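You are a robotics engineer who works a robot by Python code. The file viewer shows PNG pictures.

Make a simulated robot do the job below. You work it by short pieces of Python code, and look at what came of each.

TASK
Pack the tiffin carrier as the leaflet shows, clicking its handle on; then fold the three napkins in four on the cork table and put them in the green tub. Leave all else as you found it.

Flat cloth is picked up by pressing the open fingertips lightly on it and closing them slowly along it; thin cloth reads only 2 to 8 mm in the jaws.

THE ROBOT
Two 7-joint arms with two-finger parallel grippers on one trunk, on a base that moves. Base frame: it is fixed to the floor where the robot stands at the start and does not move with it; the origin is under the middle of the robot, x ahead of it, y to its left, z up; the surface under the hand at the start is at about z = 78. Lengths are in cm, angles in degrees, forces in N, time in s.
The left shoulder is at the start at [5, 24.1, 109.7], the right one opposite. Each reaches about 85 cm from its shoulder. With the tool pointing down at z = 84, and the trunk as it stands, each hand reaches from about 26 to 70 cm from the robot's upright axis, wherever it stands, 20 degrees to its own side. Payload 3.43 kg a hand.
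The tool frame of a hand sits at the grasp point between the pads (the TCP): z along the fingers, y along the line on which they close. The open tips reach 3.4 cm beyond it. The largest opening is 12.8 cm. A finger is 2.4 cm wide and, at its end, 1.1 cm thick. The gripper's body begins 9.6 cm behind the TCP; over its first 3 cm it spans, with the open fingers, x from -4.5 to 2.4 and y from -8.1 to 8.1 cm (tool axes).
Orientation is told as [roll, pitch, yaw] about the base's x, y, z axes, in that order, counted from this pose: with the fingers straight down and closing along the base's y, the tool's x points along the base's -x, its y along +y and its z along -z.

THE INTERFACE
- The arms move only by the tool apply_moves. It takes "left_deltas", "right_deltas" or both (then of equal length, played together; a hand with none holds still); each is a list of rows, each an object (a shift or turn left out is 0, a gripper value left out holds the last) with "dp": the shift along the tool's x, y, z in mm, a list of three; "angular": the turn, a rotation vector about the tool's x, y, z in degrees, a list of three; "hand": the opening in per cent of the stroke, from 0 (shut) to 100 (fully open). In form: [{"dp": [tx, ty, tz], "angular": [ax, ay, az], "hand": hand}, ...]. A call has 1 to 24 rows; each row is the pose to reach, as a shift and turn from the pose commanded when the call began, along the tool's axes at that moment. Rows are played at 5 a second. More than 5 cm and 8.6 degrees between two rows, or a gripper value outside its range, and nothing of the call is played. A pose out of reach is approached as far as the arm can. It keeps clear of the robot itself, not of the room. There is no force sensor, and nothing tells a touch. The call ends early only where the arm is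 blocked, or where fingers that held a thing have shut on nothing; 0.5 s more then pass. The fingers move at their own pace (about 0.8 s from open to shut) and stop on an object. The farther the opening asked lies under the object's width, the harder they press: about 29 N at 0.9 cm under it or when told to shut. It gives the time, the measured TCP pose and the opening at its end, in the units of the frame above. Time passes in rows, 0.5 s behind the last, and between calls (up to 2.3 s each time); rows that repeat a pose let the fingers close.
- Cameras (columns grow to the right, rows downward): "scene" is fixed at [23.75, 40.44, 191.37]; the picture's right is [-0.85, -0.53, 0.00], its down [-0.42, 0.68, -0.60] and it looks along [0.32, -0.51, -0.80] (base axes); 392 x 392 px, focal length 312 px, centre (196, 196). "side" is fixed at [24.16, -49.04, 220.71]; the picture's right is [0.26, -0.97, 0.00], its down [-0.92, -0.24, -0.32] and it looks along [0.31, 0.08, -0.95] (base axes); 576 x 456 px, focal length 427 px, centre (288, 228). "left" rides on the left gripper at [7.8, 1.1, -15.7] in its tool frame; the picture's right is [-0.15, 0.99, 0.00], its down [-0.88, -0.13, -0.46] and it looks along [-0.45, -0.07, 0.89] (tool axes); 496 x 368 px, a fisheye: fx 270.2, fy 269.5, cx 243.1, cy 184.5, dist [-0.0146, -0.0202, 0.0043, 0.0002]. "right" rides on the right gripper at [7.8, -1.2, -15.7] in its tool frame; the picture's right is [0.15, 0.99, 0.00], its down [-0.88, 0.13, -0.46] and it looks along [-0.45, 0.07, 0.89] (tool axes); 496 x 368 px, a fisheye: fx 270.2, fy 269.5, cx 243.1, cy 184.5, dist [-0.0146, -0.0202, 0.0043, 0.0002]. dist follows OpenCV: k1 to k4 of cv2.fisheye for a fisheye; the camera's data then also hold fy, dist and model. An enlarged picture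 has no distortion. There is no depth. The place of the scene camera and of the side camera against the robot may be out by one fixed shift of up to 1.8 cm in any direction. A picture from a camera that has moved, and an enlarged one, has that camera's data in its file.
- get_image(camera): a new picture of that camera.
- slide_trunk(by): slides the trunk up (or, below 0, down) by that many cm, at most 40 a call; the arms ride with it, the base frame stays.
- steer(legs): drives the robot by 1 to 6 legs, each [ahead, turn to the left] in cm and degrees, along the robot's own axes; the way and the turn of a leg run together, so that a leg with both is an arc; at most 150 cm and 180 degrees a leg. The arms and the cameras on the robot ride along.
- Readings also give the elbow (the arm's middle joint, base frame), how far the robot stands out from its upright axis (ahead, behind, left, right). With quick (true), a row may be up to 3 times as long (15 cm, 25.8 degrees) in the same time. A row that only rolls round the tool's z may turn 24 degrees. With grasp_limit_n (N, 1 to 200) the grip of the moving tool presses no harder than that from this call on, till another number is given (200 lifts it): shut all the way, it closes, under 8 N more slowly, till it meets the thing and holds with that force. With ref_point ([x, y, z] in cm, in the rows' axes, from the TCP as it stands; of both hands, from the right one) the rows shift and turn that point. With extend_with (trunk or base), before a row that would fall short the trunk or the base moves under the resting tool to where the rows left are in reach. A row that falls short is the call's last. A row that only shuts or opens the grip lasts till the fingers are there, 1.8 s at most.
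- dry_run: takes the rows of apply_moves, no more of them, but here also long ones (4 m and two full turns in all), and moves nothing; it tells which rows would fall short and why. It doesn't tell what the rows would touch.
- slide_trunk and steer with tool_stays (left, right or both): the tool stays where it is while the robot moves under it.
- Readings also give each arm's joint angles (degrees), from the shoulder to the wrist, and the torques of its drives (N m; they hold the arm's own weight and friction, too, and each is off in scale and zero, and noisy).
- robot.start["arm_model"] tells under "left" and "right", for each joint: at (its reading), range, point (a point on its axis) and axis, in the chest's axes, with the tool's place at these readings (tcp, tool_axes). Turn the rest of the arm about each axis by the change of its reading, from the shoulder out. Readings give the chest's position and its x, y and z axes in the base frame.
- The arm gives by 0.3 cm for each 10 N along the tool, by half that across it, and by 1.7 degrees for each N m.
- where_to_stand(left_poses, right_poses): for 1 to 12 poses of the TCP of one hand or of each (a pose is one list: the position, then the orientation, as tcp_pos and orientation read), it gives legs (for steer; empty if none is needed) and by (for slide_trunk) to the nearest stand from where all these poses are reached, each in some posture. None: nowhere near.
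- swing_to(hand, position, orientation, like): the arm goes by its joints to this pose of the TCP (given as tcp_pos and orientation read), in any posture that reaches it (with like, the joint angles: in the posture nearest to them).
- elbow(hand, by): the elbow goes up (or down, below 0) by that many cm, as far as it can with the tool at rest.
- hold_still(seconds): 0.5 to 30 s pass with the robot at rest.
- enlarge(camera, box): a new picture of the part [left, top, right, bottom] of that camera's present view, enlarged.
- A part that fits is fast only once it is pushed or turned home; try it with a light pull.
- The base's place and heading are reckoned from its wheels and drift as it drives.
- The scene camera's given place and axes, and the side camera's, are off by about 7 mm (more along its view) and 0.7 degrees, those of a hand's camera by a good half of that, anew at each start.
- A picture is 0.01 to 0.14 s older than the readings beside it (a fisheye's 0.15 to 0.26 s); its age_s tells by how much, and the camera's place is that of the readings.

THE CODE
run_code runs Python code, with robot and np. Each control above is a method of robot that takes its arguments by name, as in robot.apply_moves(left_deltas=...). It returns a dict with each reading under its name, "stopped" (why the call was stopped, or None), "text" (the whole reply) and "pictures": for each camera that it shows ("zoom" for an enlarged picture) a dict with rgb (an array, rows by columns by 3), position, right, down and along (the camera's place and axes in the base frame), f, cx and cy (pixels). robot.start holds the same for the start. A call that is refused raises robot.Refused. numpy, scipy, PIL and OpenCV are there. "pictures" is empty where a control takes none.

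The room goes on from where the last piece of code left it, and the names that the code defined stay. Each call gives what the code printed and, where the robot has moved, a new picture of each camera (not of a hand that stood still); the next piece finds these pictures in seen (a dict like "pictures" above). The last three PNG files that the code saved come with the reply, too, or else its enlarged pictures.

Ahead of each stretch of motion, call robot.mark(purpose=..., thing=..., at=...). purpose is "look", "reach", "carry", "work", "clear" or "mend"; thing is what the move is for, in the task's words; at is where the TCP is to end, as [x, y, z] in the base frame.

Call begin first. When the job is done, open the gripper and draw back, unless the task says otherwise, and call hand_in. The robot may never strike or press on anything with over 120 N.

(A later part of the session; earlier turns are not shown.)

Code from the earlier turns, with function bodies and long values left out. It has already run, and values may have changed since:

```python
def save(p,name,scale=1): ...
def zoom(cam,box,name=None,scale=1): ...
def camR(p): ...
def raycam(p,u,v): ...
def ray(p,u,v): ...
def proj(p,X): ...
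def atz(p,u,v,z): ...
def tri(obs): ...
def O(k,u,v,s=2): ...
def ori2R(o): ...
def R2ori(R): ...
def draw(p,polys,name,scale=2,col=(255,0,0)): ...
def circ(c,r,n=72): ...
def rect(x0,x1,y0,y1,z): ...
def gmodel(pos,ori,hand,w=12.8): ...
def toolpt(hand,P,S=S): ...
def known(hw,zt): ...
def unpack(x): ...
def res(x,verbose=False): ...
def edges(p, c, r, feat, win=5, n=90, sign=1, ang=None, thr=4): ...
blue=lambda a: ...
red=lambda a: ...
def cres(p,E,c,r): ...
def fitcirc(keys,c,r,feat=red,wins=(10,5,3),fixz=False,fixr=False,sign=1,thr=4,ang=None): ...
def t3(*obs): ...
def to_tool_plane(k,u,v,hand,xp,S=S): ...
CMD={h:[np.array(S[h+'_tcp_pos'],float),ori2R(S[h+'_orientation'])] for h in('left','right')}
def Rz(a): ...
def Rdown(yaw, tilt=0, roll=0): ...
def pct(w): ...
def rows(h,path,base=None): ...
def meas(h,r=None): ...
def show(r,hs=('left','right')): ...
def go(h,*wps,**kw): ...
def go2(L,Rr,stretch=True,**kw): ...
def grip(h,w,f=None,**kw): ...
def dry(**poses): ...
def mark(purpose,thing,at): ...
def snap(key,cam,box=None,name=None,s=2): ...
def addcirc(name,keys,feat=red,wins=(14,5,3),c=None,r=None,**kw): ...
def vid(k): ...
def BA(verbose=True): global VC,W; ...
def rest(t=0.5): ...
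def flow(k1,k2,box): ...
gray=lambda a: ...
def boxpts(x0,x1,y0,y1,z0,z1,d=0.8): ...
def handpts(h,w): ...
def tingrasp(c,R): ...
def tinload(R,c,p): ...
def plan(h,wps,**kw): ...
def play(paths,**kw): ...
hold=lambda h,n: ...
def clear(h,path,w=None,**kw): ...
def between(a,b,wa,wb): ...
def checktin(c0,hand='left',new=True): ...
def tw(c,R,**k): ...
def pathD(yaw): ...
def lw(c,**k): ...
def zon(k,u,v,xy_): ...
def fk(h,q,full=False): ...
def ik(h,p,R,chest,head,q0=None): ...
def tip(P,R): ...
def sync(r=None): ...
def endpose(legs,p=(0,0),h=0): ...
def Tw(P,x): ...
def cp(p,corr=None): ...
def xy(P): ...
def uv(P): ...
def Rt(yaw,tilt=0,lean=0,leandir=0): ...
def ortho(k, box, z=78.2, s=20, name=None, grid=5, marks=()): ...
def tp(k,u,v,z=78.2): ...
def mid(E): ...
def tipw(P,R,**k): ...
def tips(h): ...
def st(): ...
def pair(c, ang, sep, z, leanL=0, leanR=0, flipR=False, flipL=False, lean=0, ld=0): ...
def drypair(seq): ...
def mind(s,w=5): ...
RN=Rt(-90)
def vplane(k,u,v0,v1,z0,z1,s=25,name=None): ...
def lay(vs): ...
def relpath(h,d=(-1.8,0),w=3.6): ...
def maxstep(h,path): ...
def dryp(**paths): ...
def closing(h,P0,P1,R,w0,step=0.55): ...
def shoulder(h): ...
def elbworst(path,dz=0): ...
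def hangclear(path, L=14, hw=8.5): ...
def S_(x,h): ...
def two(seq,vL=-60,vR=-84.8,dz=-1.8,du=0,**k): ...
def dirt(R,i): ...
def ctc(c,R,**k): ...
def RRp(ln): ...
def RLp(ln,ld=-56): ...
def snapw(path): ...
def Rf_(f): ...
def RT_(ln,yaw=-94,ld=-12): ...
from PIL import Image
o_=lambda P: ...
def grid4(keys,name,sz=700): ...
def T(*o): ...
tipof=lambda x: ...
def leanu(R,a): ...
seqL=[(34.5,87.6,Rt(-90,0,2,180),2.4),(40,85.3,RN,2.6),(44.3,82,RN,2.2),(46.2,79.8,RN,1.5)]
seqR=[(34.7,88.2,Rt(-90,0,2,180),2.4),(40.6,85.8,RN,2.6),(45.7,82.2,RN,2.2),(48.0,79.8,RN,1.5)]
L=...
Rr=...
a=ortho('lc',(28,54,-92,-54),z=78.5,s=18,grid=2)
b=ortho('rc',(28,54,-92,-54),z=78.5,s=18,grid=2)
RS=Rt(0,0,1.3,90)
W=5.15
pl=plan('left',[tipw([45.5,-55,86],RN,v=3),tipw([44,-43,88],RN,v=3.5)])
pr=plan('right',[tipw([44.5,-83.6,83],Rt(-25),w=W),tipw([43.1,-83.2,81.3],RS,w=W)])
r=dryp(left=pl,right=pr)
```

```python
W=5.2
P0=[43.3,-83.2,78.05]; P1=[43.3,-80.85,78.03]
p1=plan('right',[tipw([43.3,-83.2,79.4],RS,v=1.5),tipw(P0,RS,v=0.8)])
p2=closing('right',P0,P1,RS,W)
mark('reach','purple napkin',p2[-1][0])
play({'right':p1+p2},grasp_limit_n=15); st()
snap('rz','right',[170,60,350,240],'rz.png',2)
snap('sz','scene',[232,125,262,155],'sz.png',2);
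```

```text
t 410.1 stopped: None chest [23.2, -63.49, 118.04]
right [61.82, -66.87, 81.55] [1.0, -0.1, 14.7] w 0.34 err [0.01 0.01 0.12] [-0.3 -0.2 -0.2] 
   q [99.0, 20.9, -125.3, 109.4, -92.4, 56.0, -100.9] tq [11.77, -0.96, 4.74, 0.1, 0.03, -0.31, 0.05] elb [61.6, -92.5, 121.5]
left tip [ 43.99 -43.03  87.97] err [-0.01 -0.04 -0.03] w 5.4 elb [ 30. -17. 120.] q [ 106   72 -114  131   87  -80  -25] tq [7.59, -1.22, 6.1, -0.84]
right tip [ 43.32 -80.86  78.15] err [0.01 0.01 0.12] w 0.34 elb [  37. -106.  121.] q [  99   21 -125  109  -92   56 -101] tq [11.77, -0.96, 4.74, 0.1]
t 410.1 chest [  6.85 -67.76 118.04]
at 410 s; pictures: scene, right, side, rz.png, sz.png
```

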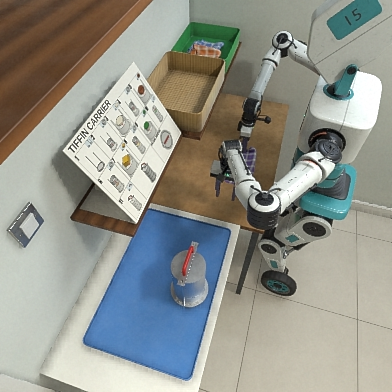

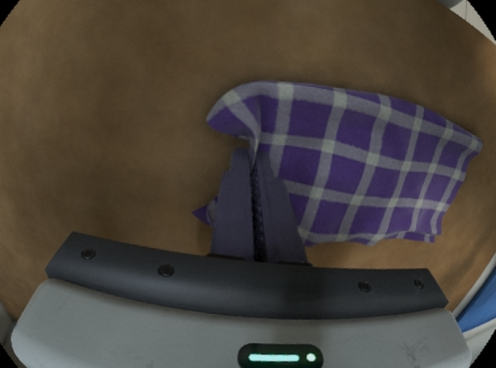

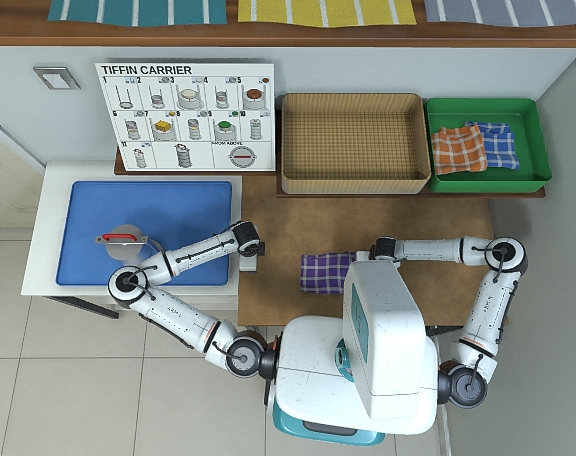

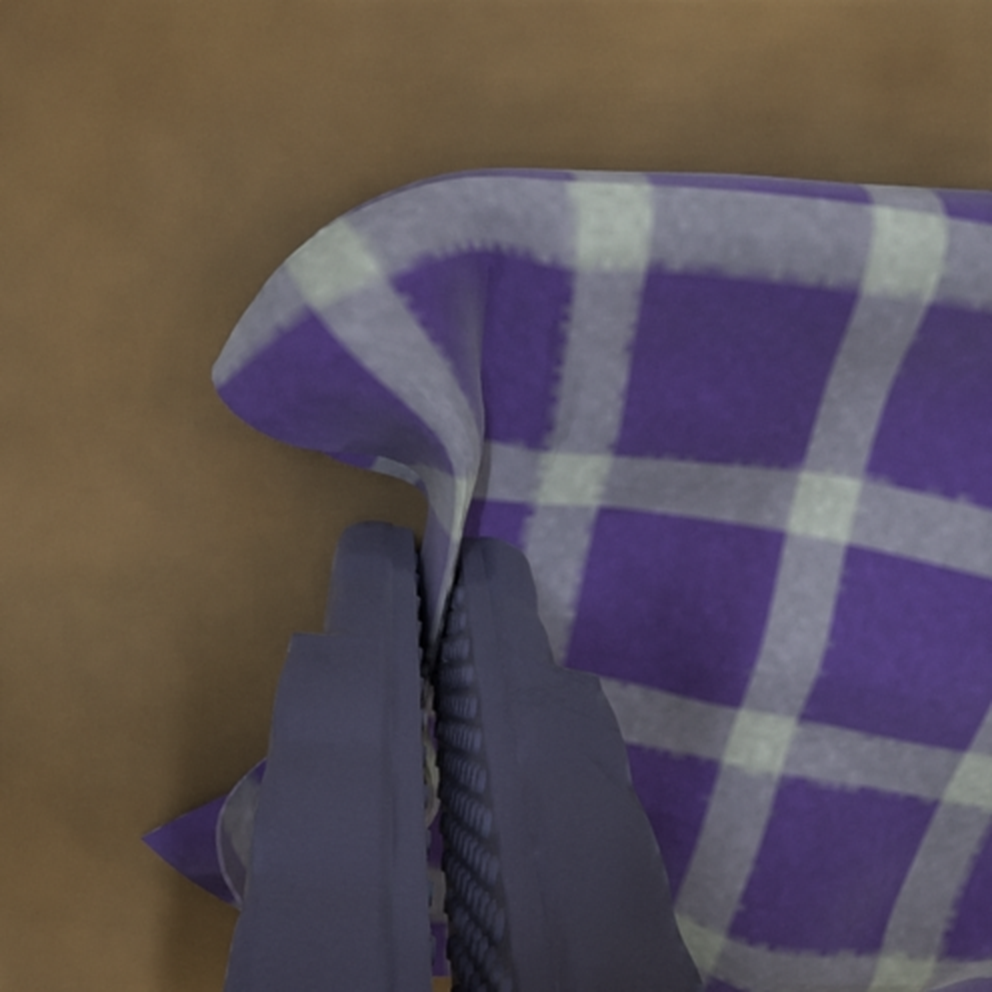

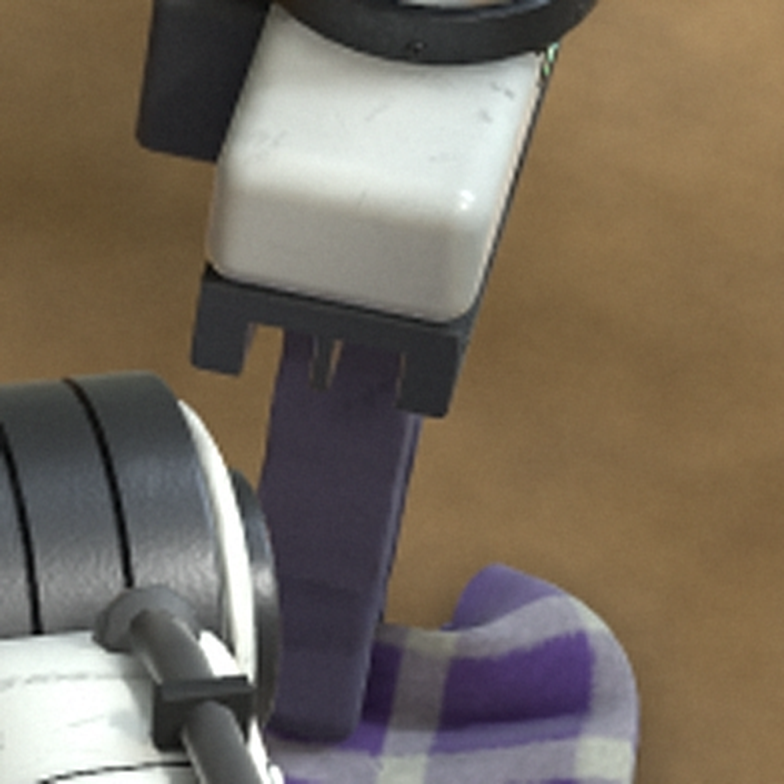

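```python
RE=Rt(0,0,12,-90)
pr=plan('right',[tipw([43.3,-80.2,80.3],RS,v=1.5),tipw([43.2,-77.3,84.2],Rt(0),v=2.3),tipw([43,-72.2,85.8],Rt(0,0,4,-90),v=2.3),tipw([42.8,-67.8,84],Rt(0,0,8,-90),v=2.3),tipw([42.6,-65,81.8],RE,v=2),tipw([42.5,-63.7,80.3],RE,v=1.4)])
r=dryp(right=pr); clear('right',pr); between([(CMD['left'][0],CMD['left'][1],None)],pr,5.4,.3)
assert 'every' in r['text']
mark('work','purple napkin',pr[-1][0])
play({'right':pr}); st()
snap('rc','right',None,'rc.png',2)
snap('lc','left',None,'lc.png',2)
ortho('rc',(32,54,-80,-52),z=78.7,s=32,grid=2,name='o.png');
```

```text
every row is in reach
right 14 {'shelf2': (8.2, 2), 'basket': (8.5, 2)}
hands [27. 27. 25. 24. 21. 19. 16. 14. 11.  9.  7.  6.  5.  5.]
t 413.6 stopped: None chest [23.21, -63.48, 118.02]
right [56.48, -49.72, 83.6] [-11.7, -0.1, 14.6] w 0.34 err [ 0.05  0.03 -0.03] [ 0.3 -0.  -0.3] 
   q [94.5, -17.5, -115.8, 79.7, -80.9, 76.0, -93.1] tq [11.99, -0.3, 5.51, -1.3, -0.15, 0.16, -0.01] elb [58.6, -72.1, 119.4]
left tip [ 44.   -43.03  87.96] err [ 0.   -0.03 -0.04] w 5.4 elb [ 30. -17. 120.] q [ 106   72 -114  131   88  -80  -25] tq [7.86, -0.89, 5.99, -0.69]
right tip [ 42.55 -63.67  80.27] err [ 0.05  0.03 -0.03] w 0.34 elb [ 39. -85. 119.] q [  94  -18 -116   80  -81   76  -93] tq [11.99, -0.3, 5.51, -1.3]
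t 413.6 chest [  6.86 -67.75 118.02]
at 414 s; pictures: scene, right, side, rc.png, lc.png, o.png
```

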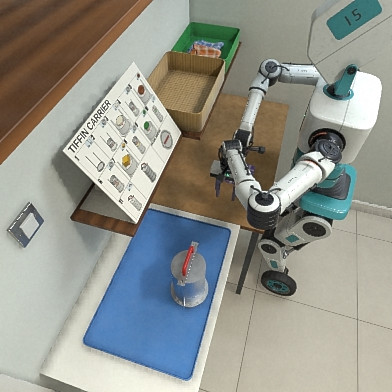

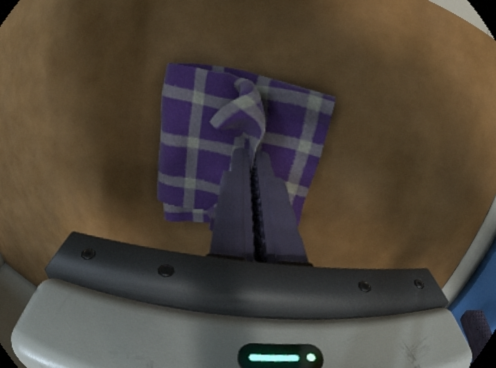

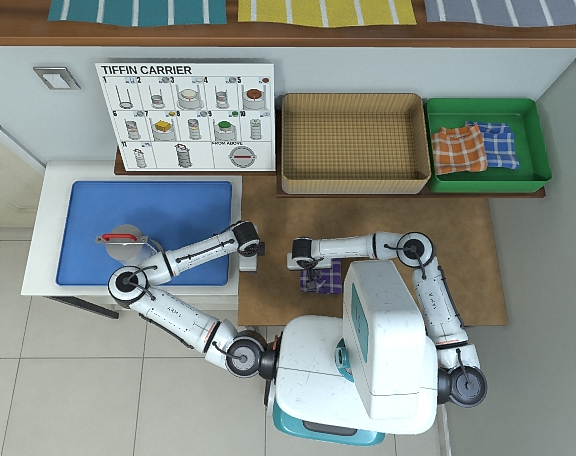

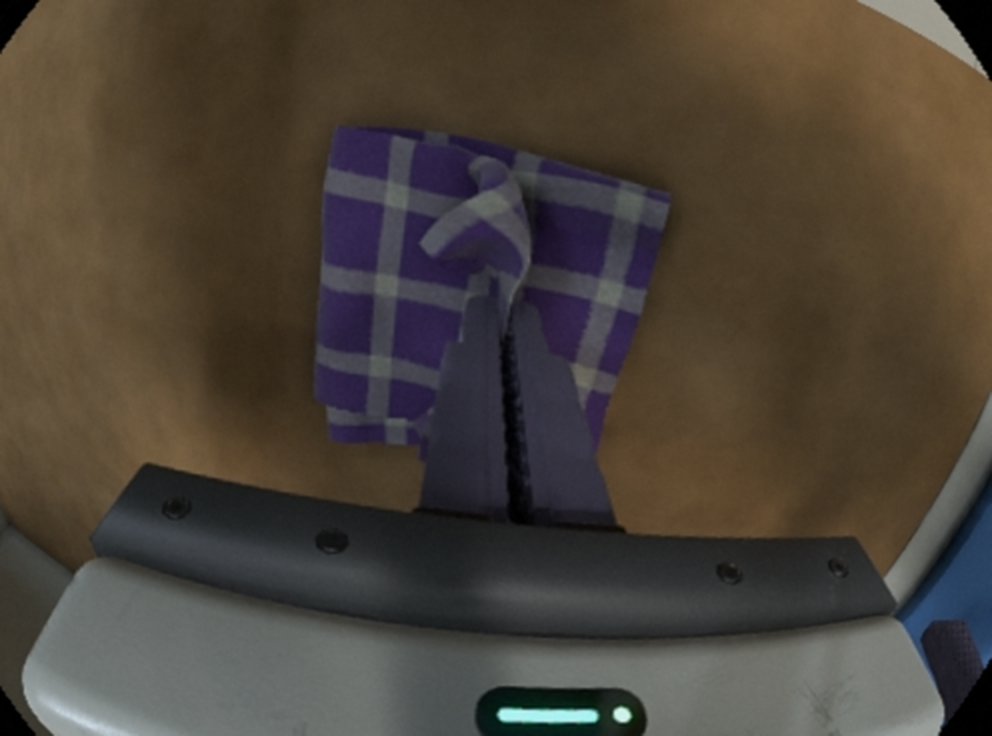

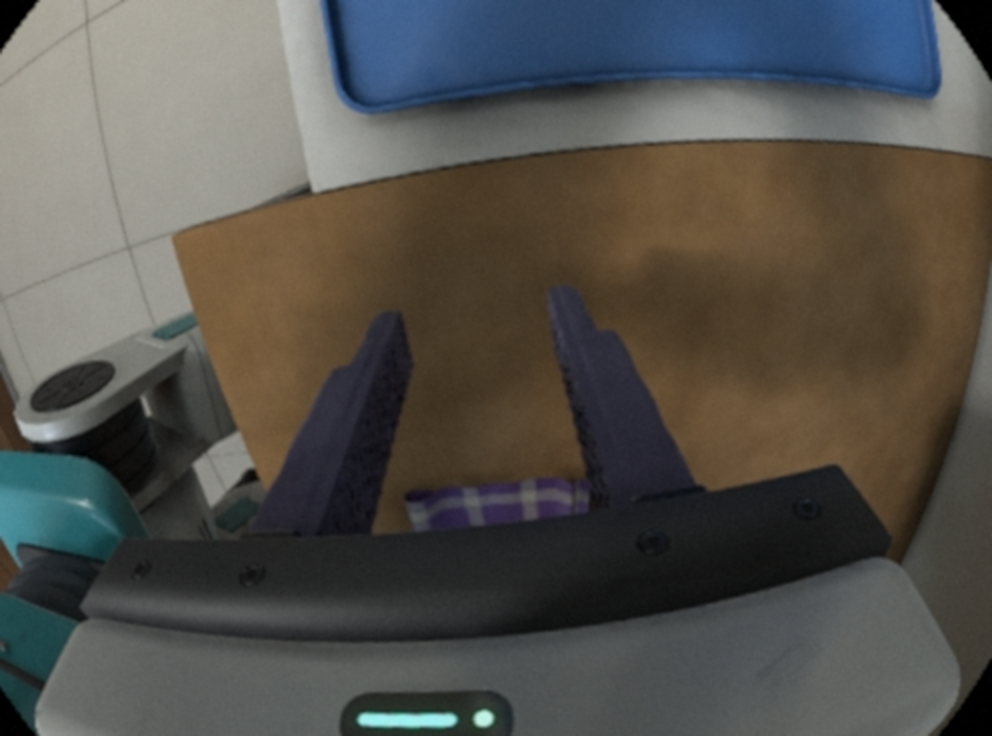

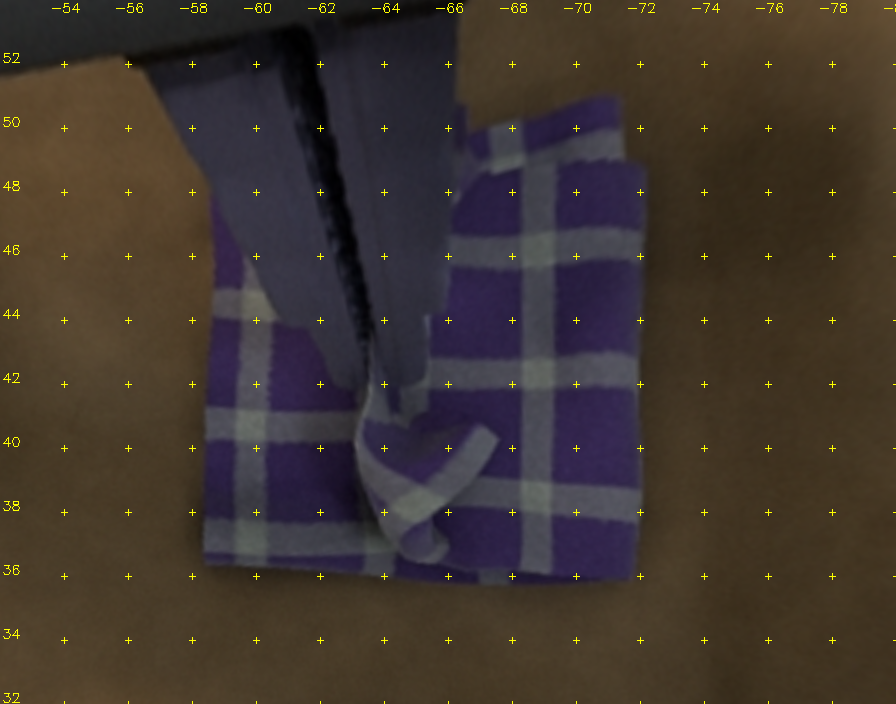

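```python
pr=snapw(plan('right',[tipw([42.5,-63.5,80.3],Rt(0,0,10,-90),w=1.4,t=1),tipw([42.4,-61.8,80.2],Rt(0,0,5,-90),w=3.2,t=2),tipw([42.3,-59.2,80.1],Rt(0,0,0,-90),w=3.4,t=2.5),tipw([42.3,-58,80.8],Rt(0,0,2,90),w=3.6,t=1.3),tipw([42.3,-59,84],Rt(0,0,2.5,90),w=4.5,t=2)],ease=(0.3,1.5)))
print([round(x[2]*.128,1) for x in pr])
r=dryp(right=pr); clear('right',pr); between([(CMD['left'][0],CMD['left'][1],None)],pr,5.4,4)
```

```text
[0.0, 2.1, 3.0, 3.3, 3.3, 3.4, 3.6, 4.0, 4.4, 4.5]
every row is in reach
right 10 {'shelf2': (9.0, 1), 'basket': (9.4, 7)}
hands [5. 6. 6. 6. 6. 6. 6. 5. 6. 6.]
at 414 s; pictures: scene, side
```

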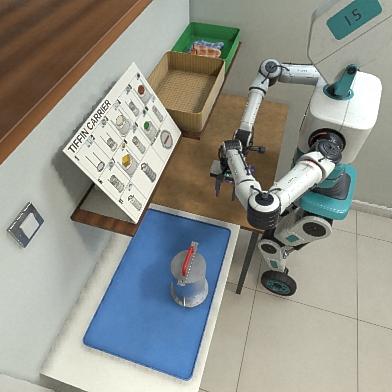

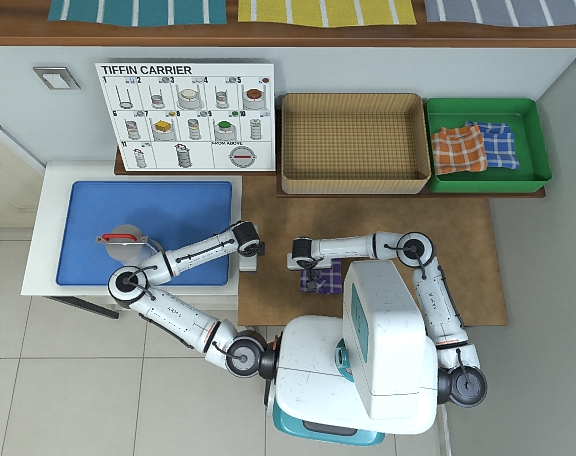

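```python
c=CMD['right']
pr=[(c[0].copy(),c[1].copy(),pct(1.6))]*2+plan('right',[tipw([42.4,-61.8,80.2],Rt(0,0,5,-90),w=3.2,t=2),tipw([42.3,-59.2,80.1],Rt(0,0,0,-90),w=3.4,t=2.2),tipw([42.3,-58,80.8],Rt(0,0,2,90),w=3.6,t=1.2),tipw([42.3,-59.5,84],Rt(0,0,2.5,90),w=4.5,t=2)],ease=(1,1.5),start=(c[0],c[1],pct(1.6)))
mark('clear','purple napkin',pr[-1][0])
play({'right':pr})
snap('rc','right',None,'rc.png',2)
snap('sd','side',[285,240,355,305],'sd.png',2)
ortho('rc',(32,54,-80,-52),z=78.7,s=32,grid=2,name='o.png');
```

```text
t 421.0 stopped: None chest [23.21, -63.48, 118.02]
right [55.38, -46.57, 87.41] [2.6, -0.2, 14.7] w 4.33 err [-0.   -0.    0.01] [ 0.1 -0.2 -0.2] 
   q [96.6, -10.1, -108.9, 88.1, -82.6, 67.7, -91.4] tq [11.97, 0.01, 6.47, -1.0, 0.01, 0.01, -0.06] elb [60.1, -75.7, 120.8]
at 421 s; pictures: scene, right, side, rc.png, sd.png, o.png
```

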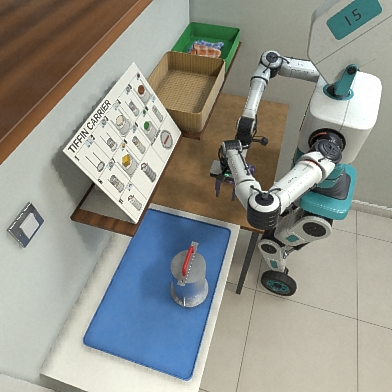

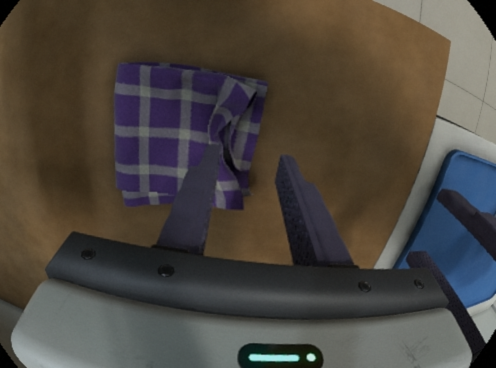

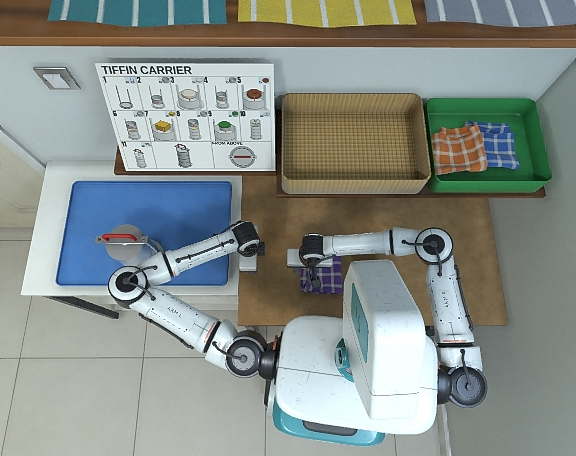

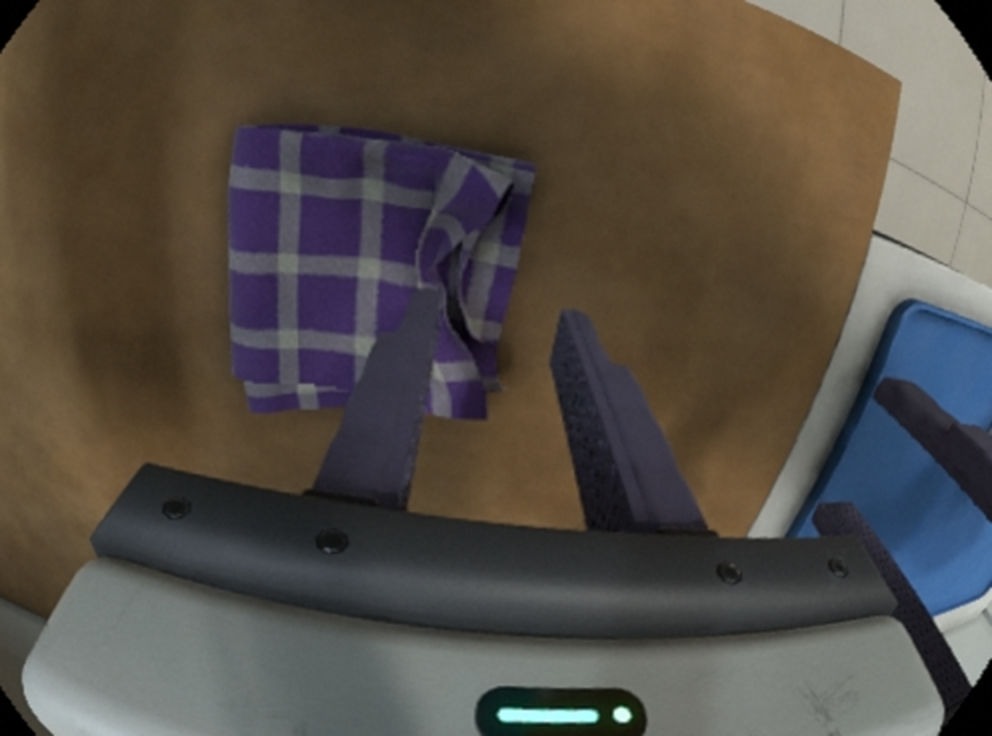

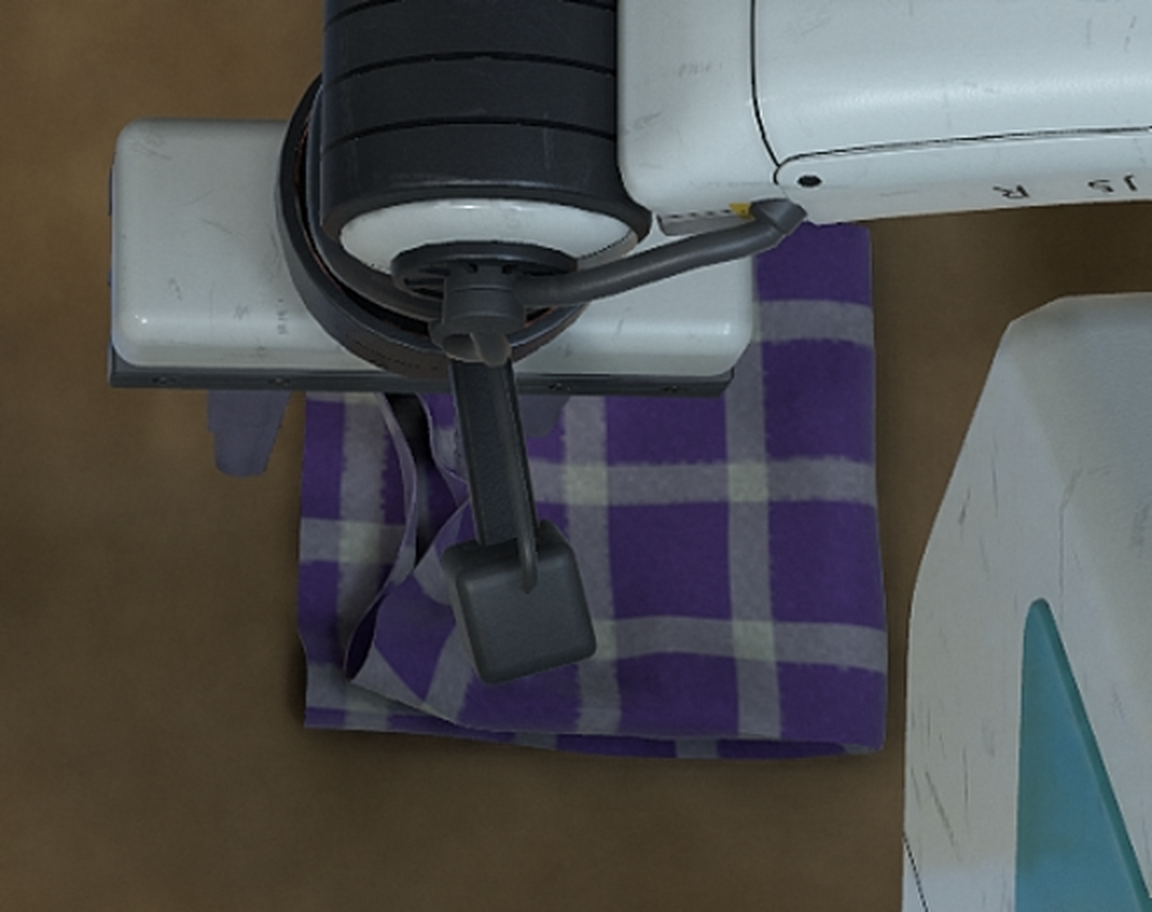

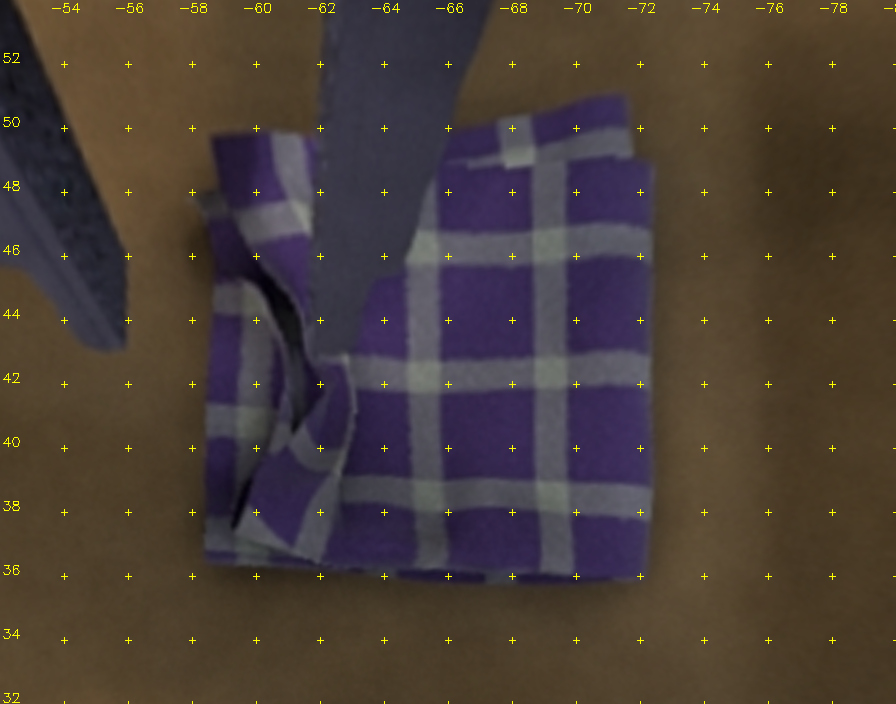

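```python
RB=Rt(0,0,9,-90)
pr=plan('right',[tipw([41,-65.5,83.3],Rt(0,0,5,-90),v=3),tipw([40.3,-67.9,81],RB,v=2.4),tipw([40.2,-67.4,79.55],RB,v=1.4),tipw([40.2,-61.4,79.5],RB,v=1.7),tipw([40.6,-61,81.3],Rt(0,0,7,-90),v=1.6),tipw([42,-66,84],Rt(0,0,1,-90),v=2.8),tipw([42.6,-70.8,82.5],Rt(0,0,2.5,90),v=2.6)],smooth=0.5)
r=dryp(right=pr); clear('right',pr); between([(CMD['left'][0],CMD['left'][1],None)],pr,5.4,4.5)
assert 'every' in r['text']
mark('work','purple napkin',tipw([40.2,-61.4,79.5],RB)['p'])
play({'right':pr})
snap('rc','right',None,'rc.png',2)
snap('sd','side',[285,240,355,305],'sd.png',2)
ortho('rc',(32,54,-80,-52),z=78.7,s=32,grid=2,name='o.png');
```

```text
every row is in reach
right 15 {'shelf2': (8.8, 14), 'basket': (9.1, 14)}
hands [ 7.  9. 10. 10. 10.  8.  7.  5.  4.  6.  9. 12. 15. 17. 18.]
t 424.4 stopped: None chest [23.21, -63.49, 118.05]
right [58.54, -57.42, 85.89] [2.6, 0.0, 14.8] w 4.33 err [-0.03 -0.01 -0.01] [ 0.1  0.  -0.1] 
   q [94.7, 10.1, -110.6, 104.7, -90.3, 67.1, -93.8] tq [13.07, -0.24, 6.12, -0.39, -0.01, 0.04, -0.02] elb [62.2, -86.4, 119.9]
at 424 s; pictures: scene, right, side, rc.png, sd.png, o.png
```

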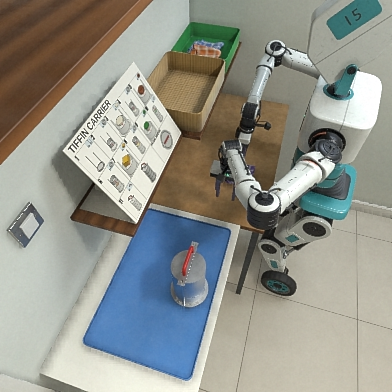

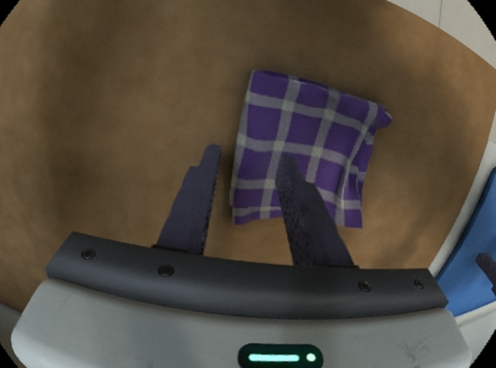

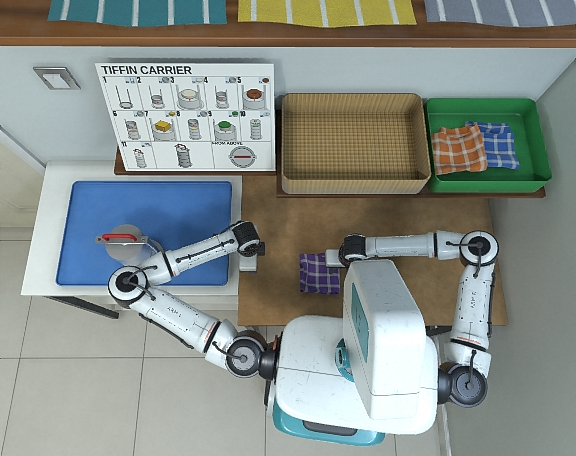

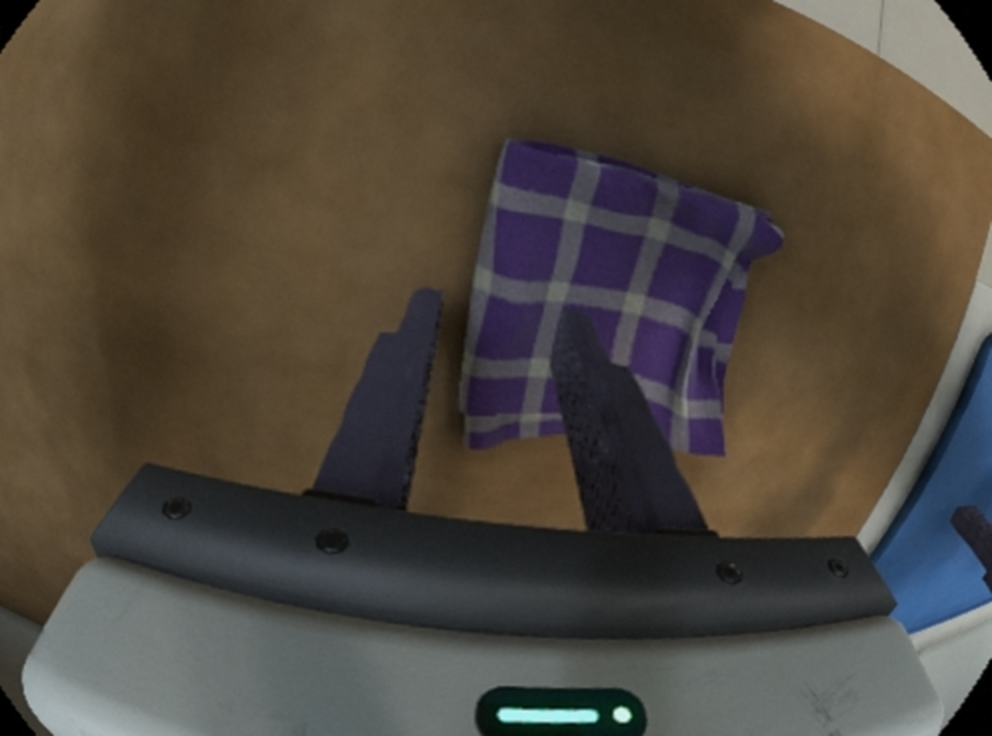

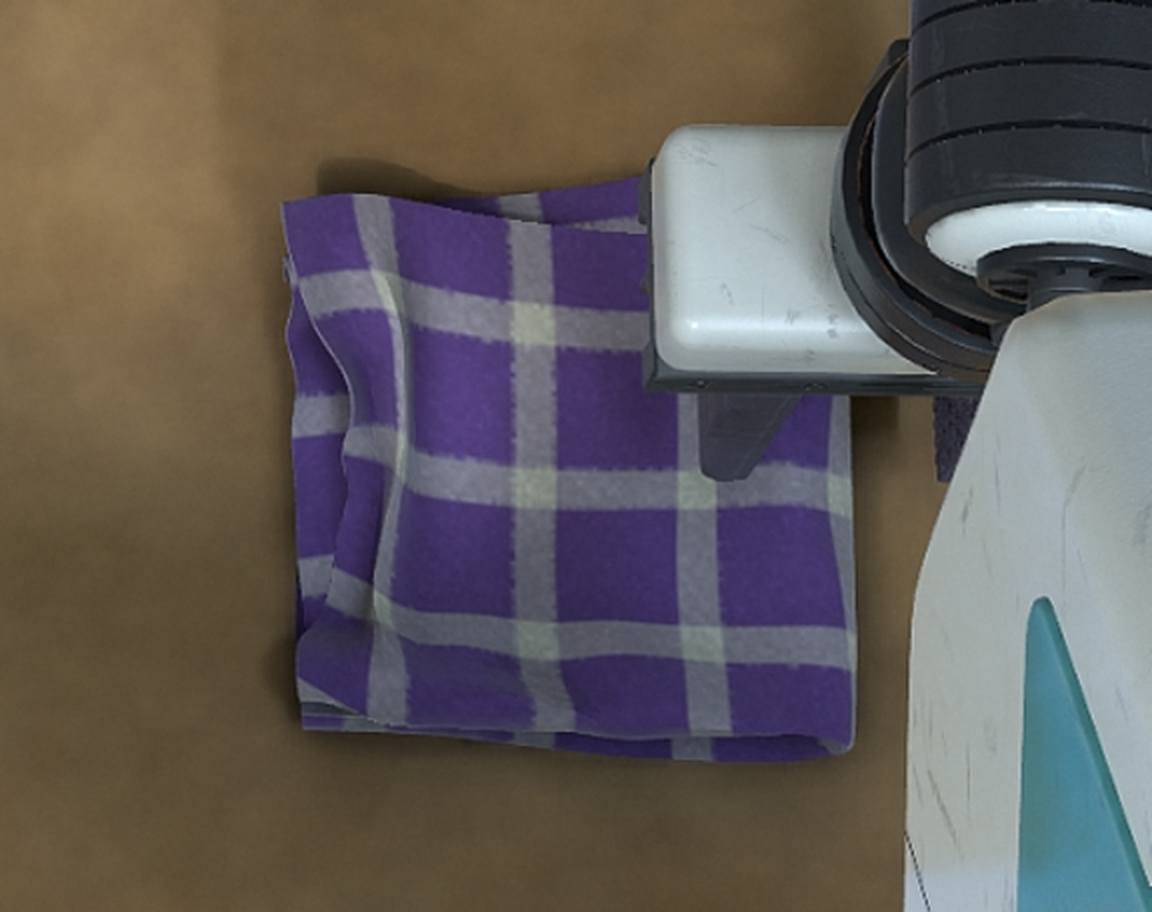

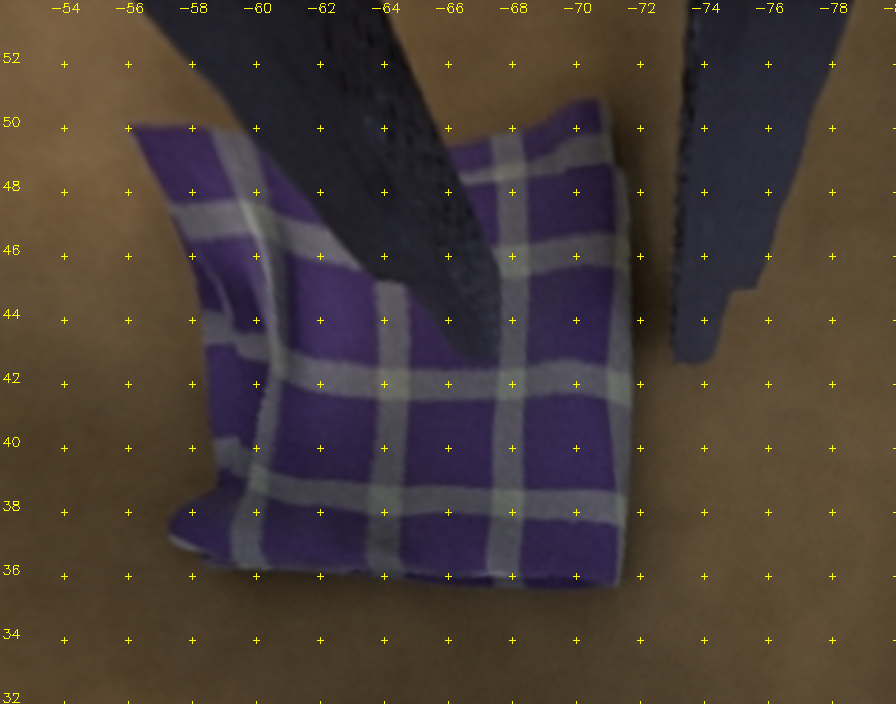

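```python
RC=Rt(0,0,2.5,90); W=4.35
P0=[42.8,-70.55,78.1]; P1=[42.8,-68.6,78.05]
p1=plan('right',[tipw([42.8,-70.55,79.6],RC,v=1.8),tipw(P0,RC,v=0.8)])
p2=closing('right',P0,P1,RC,W)
print([round(x[2]*.128,2) for x in p2])
mark('reach','purple napkin',p2[-1][0])
play({'right':p1+p2},grasp_limit_n=15); st()
snap('rz','right',[170,60,350,240],'rz.png',2)
snap('sd','side',[290,243,350,300],'sd.png',2);
```

```text
[3.8, 3.25, 2.7, 2.15, 1.6, 0.0, 0.0]
t 427.3 stopped: None chest [23.19, -63.49, 118.05]
right [58.26, -55.28, 81.62] [2.5, -0.1, 14.6] w 0.3 err [ 0.06 -0.05  0.17] [ 0.  -0.1 -0.3] 
   q [89.4, 5.0, -113.1, 98.4, -94.2, 64.8, -92.9] tq [11.35, -1.75, 5.06, -0.03, -0.15, -0.61, -0.02] elb [62.1, -83.7, 116.9]
left tip [ 43.99 -43.02  87.96] err [-0.01 -0.03 -0.04] w 5.4 elb [ 30. -17. 120.] q [ 106   72 -114  131   87  -80  -25] tq [7.58, -1.27, 6.03, -0.55]
right tip [ 42.85 -68.66  78.22] err [ 0.06 -0.05  0.17] w 0.3 elb [ 39. -97. 117.] q [  89    5 -113   98  -94   65  -93] tq [11.35, -1.75, 5.06, -0.03]
t 427.3 chest [  6.84 -67.75 118.05]
at 427 s; pictures: scene, right, side, rz.png, sd.png
```

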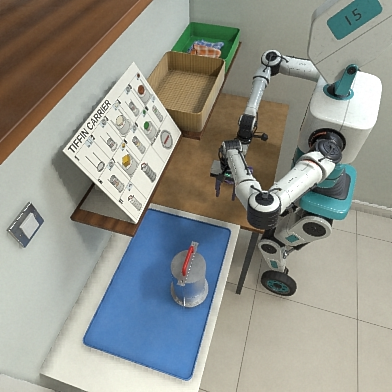

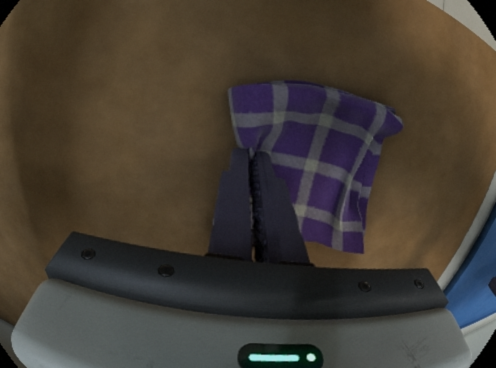

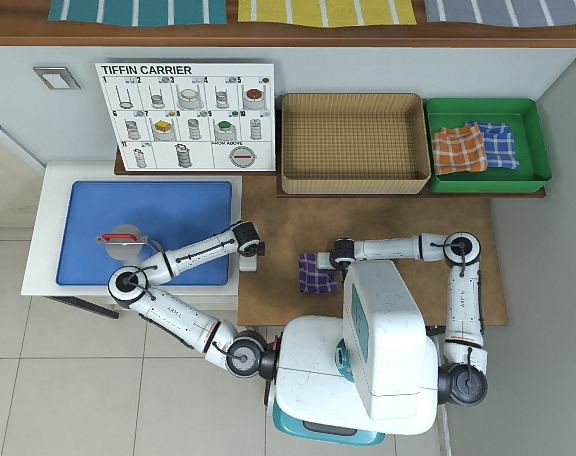

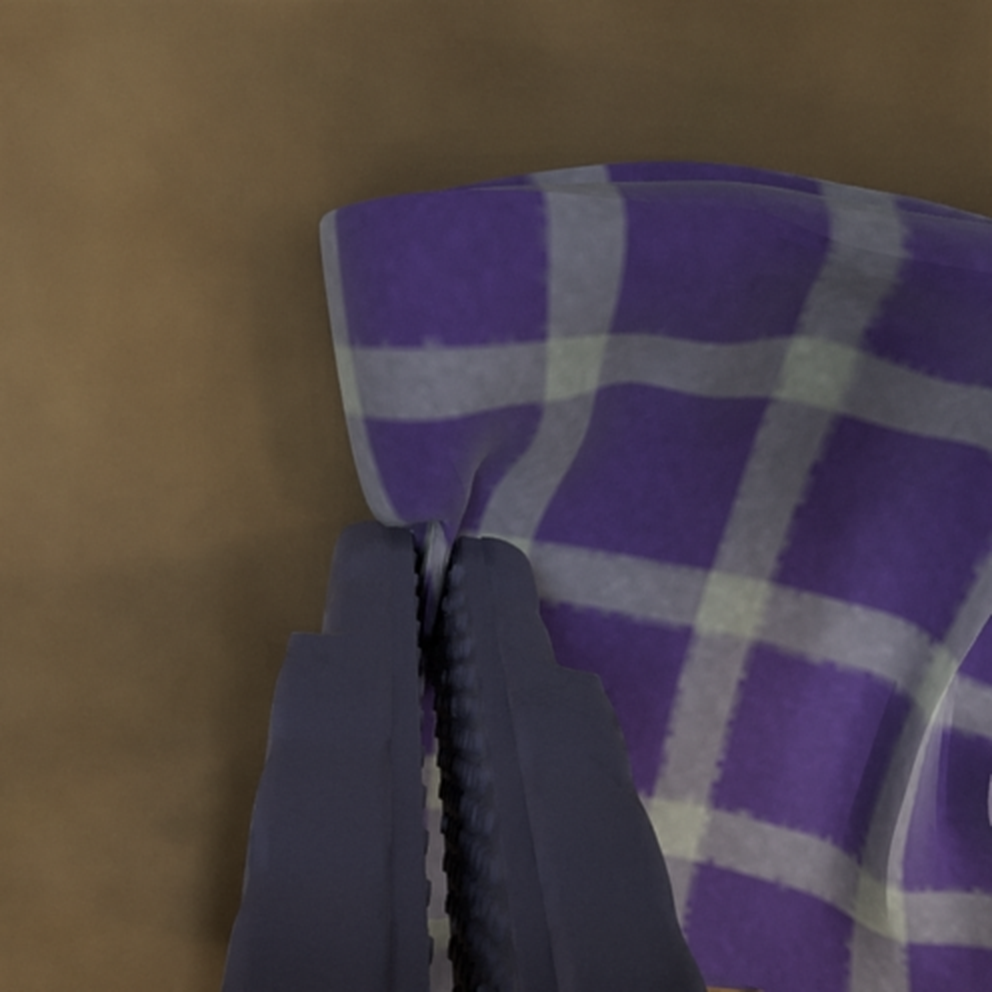

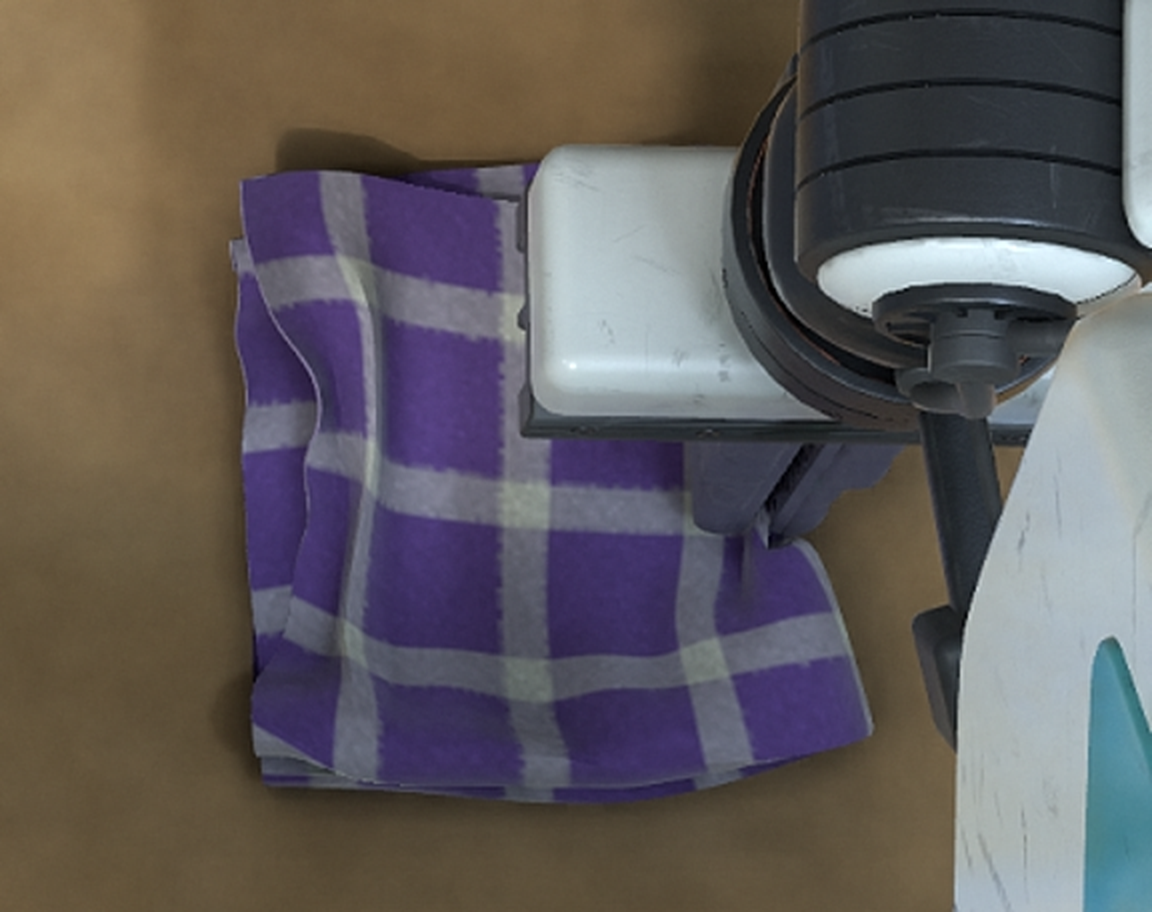

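```python
pr=plan('right',[tipw([42.8,-68.5,80],RC,v=1.2),tipw([42.8,-68,84],Rt(0),v=2),tipw([42.8,-68,89],Rt(0),v=2.2)])
mark('carry','purple napkin',pr[-1][0])
play({'right':pr}); st()
snap('rz','right',[160,50,380,270],'rz.png',2)
snap('sd','side',[290,235,360,300],'sd.png',2)
snap('lz','left',[150,200,350,300],'lz.png',2);
```

```text
t 429.5 stopped: None chest [23.21, -63.47, 118.12]
right [58.0, -54.48, 92.39] [-0.1, 0.0, 14.9] w 0.3 err [-0.01  0.03 -0.01] [-0.1 -0.   0. ] 
   q [100.6, 4.5, -104.0, 100.7, -81.8, 75.4, -93.8] tq [12.16, 0.2, 6.28, -1.01, -0.06, -0.05, 0.07] elb [61.7, -83.3, 123.3]
left tip [ 44.   -43.02  87.96] err [ 0.   -0.02 -0.04] w 5.4 elb [ 30. -17. 120.] q [ 107   72 -116  131   88  -79  -25] tq [7.48, -1.15, 5.95, -0.66]
right tip [ 42.8  -67.97  88.99] err [-0.01  0.03 -0.01] w 0.3 elb [ 39. -97. 123.] q [ 101    4 -104  101  -82   75  -94] tq [12.16, 0.2, 6.28, -1.01]
t 429.5 chest [  6.87 -67.74 118.12]
at 431 s; pictures: scene, right, side, rz.png, sd.png, lz.png
```

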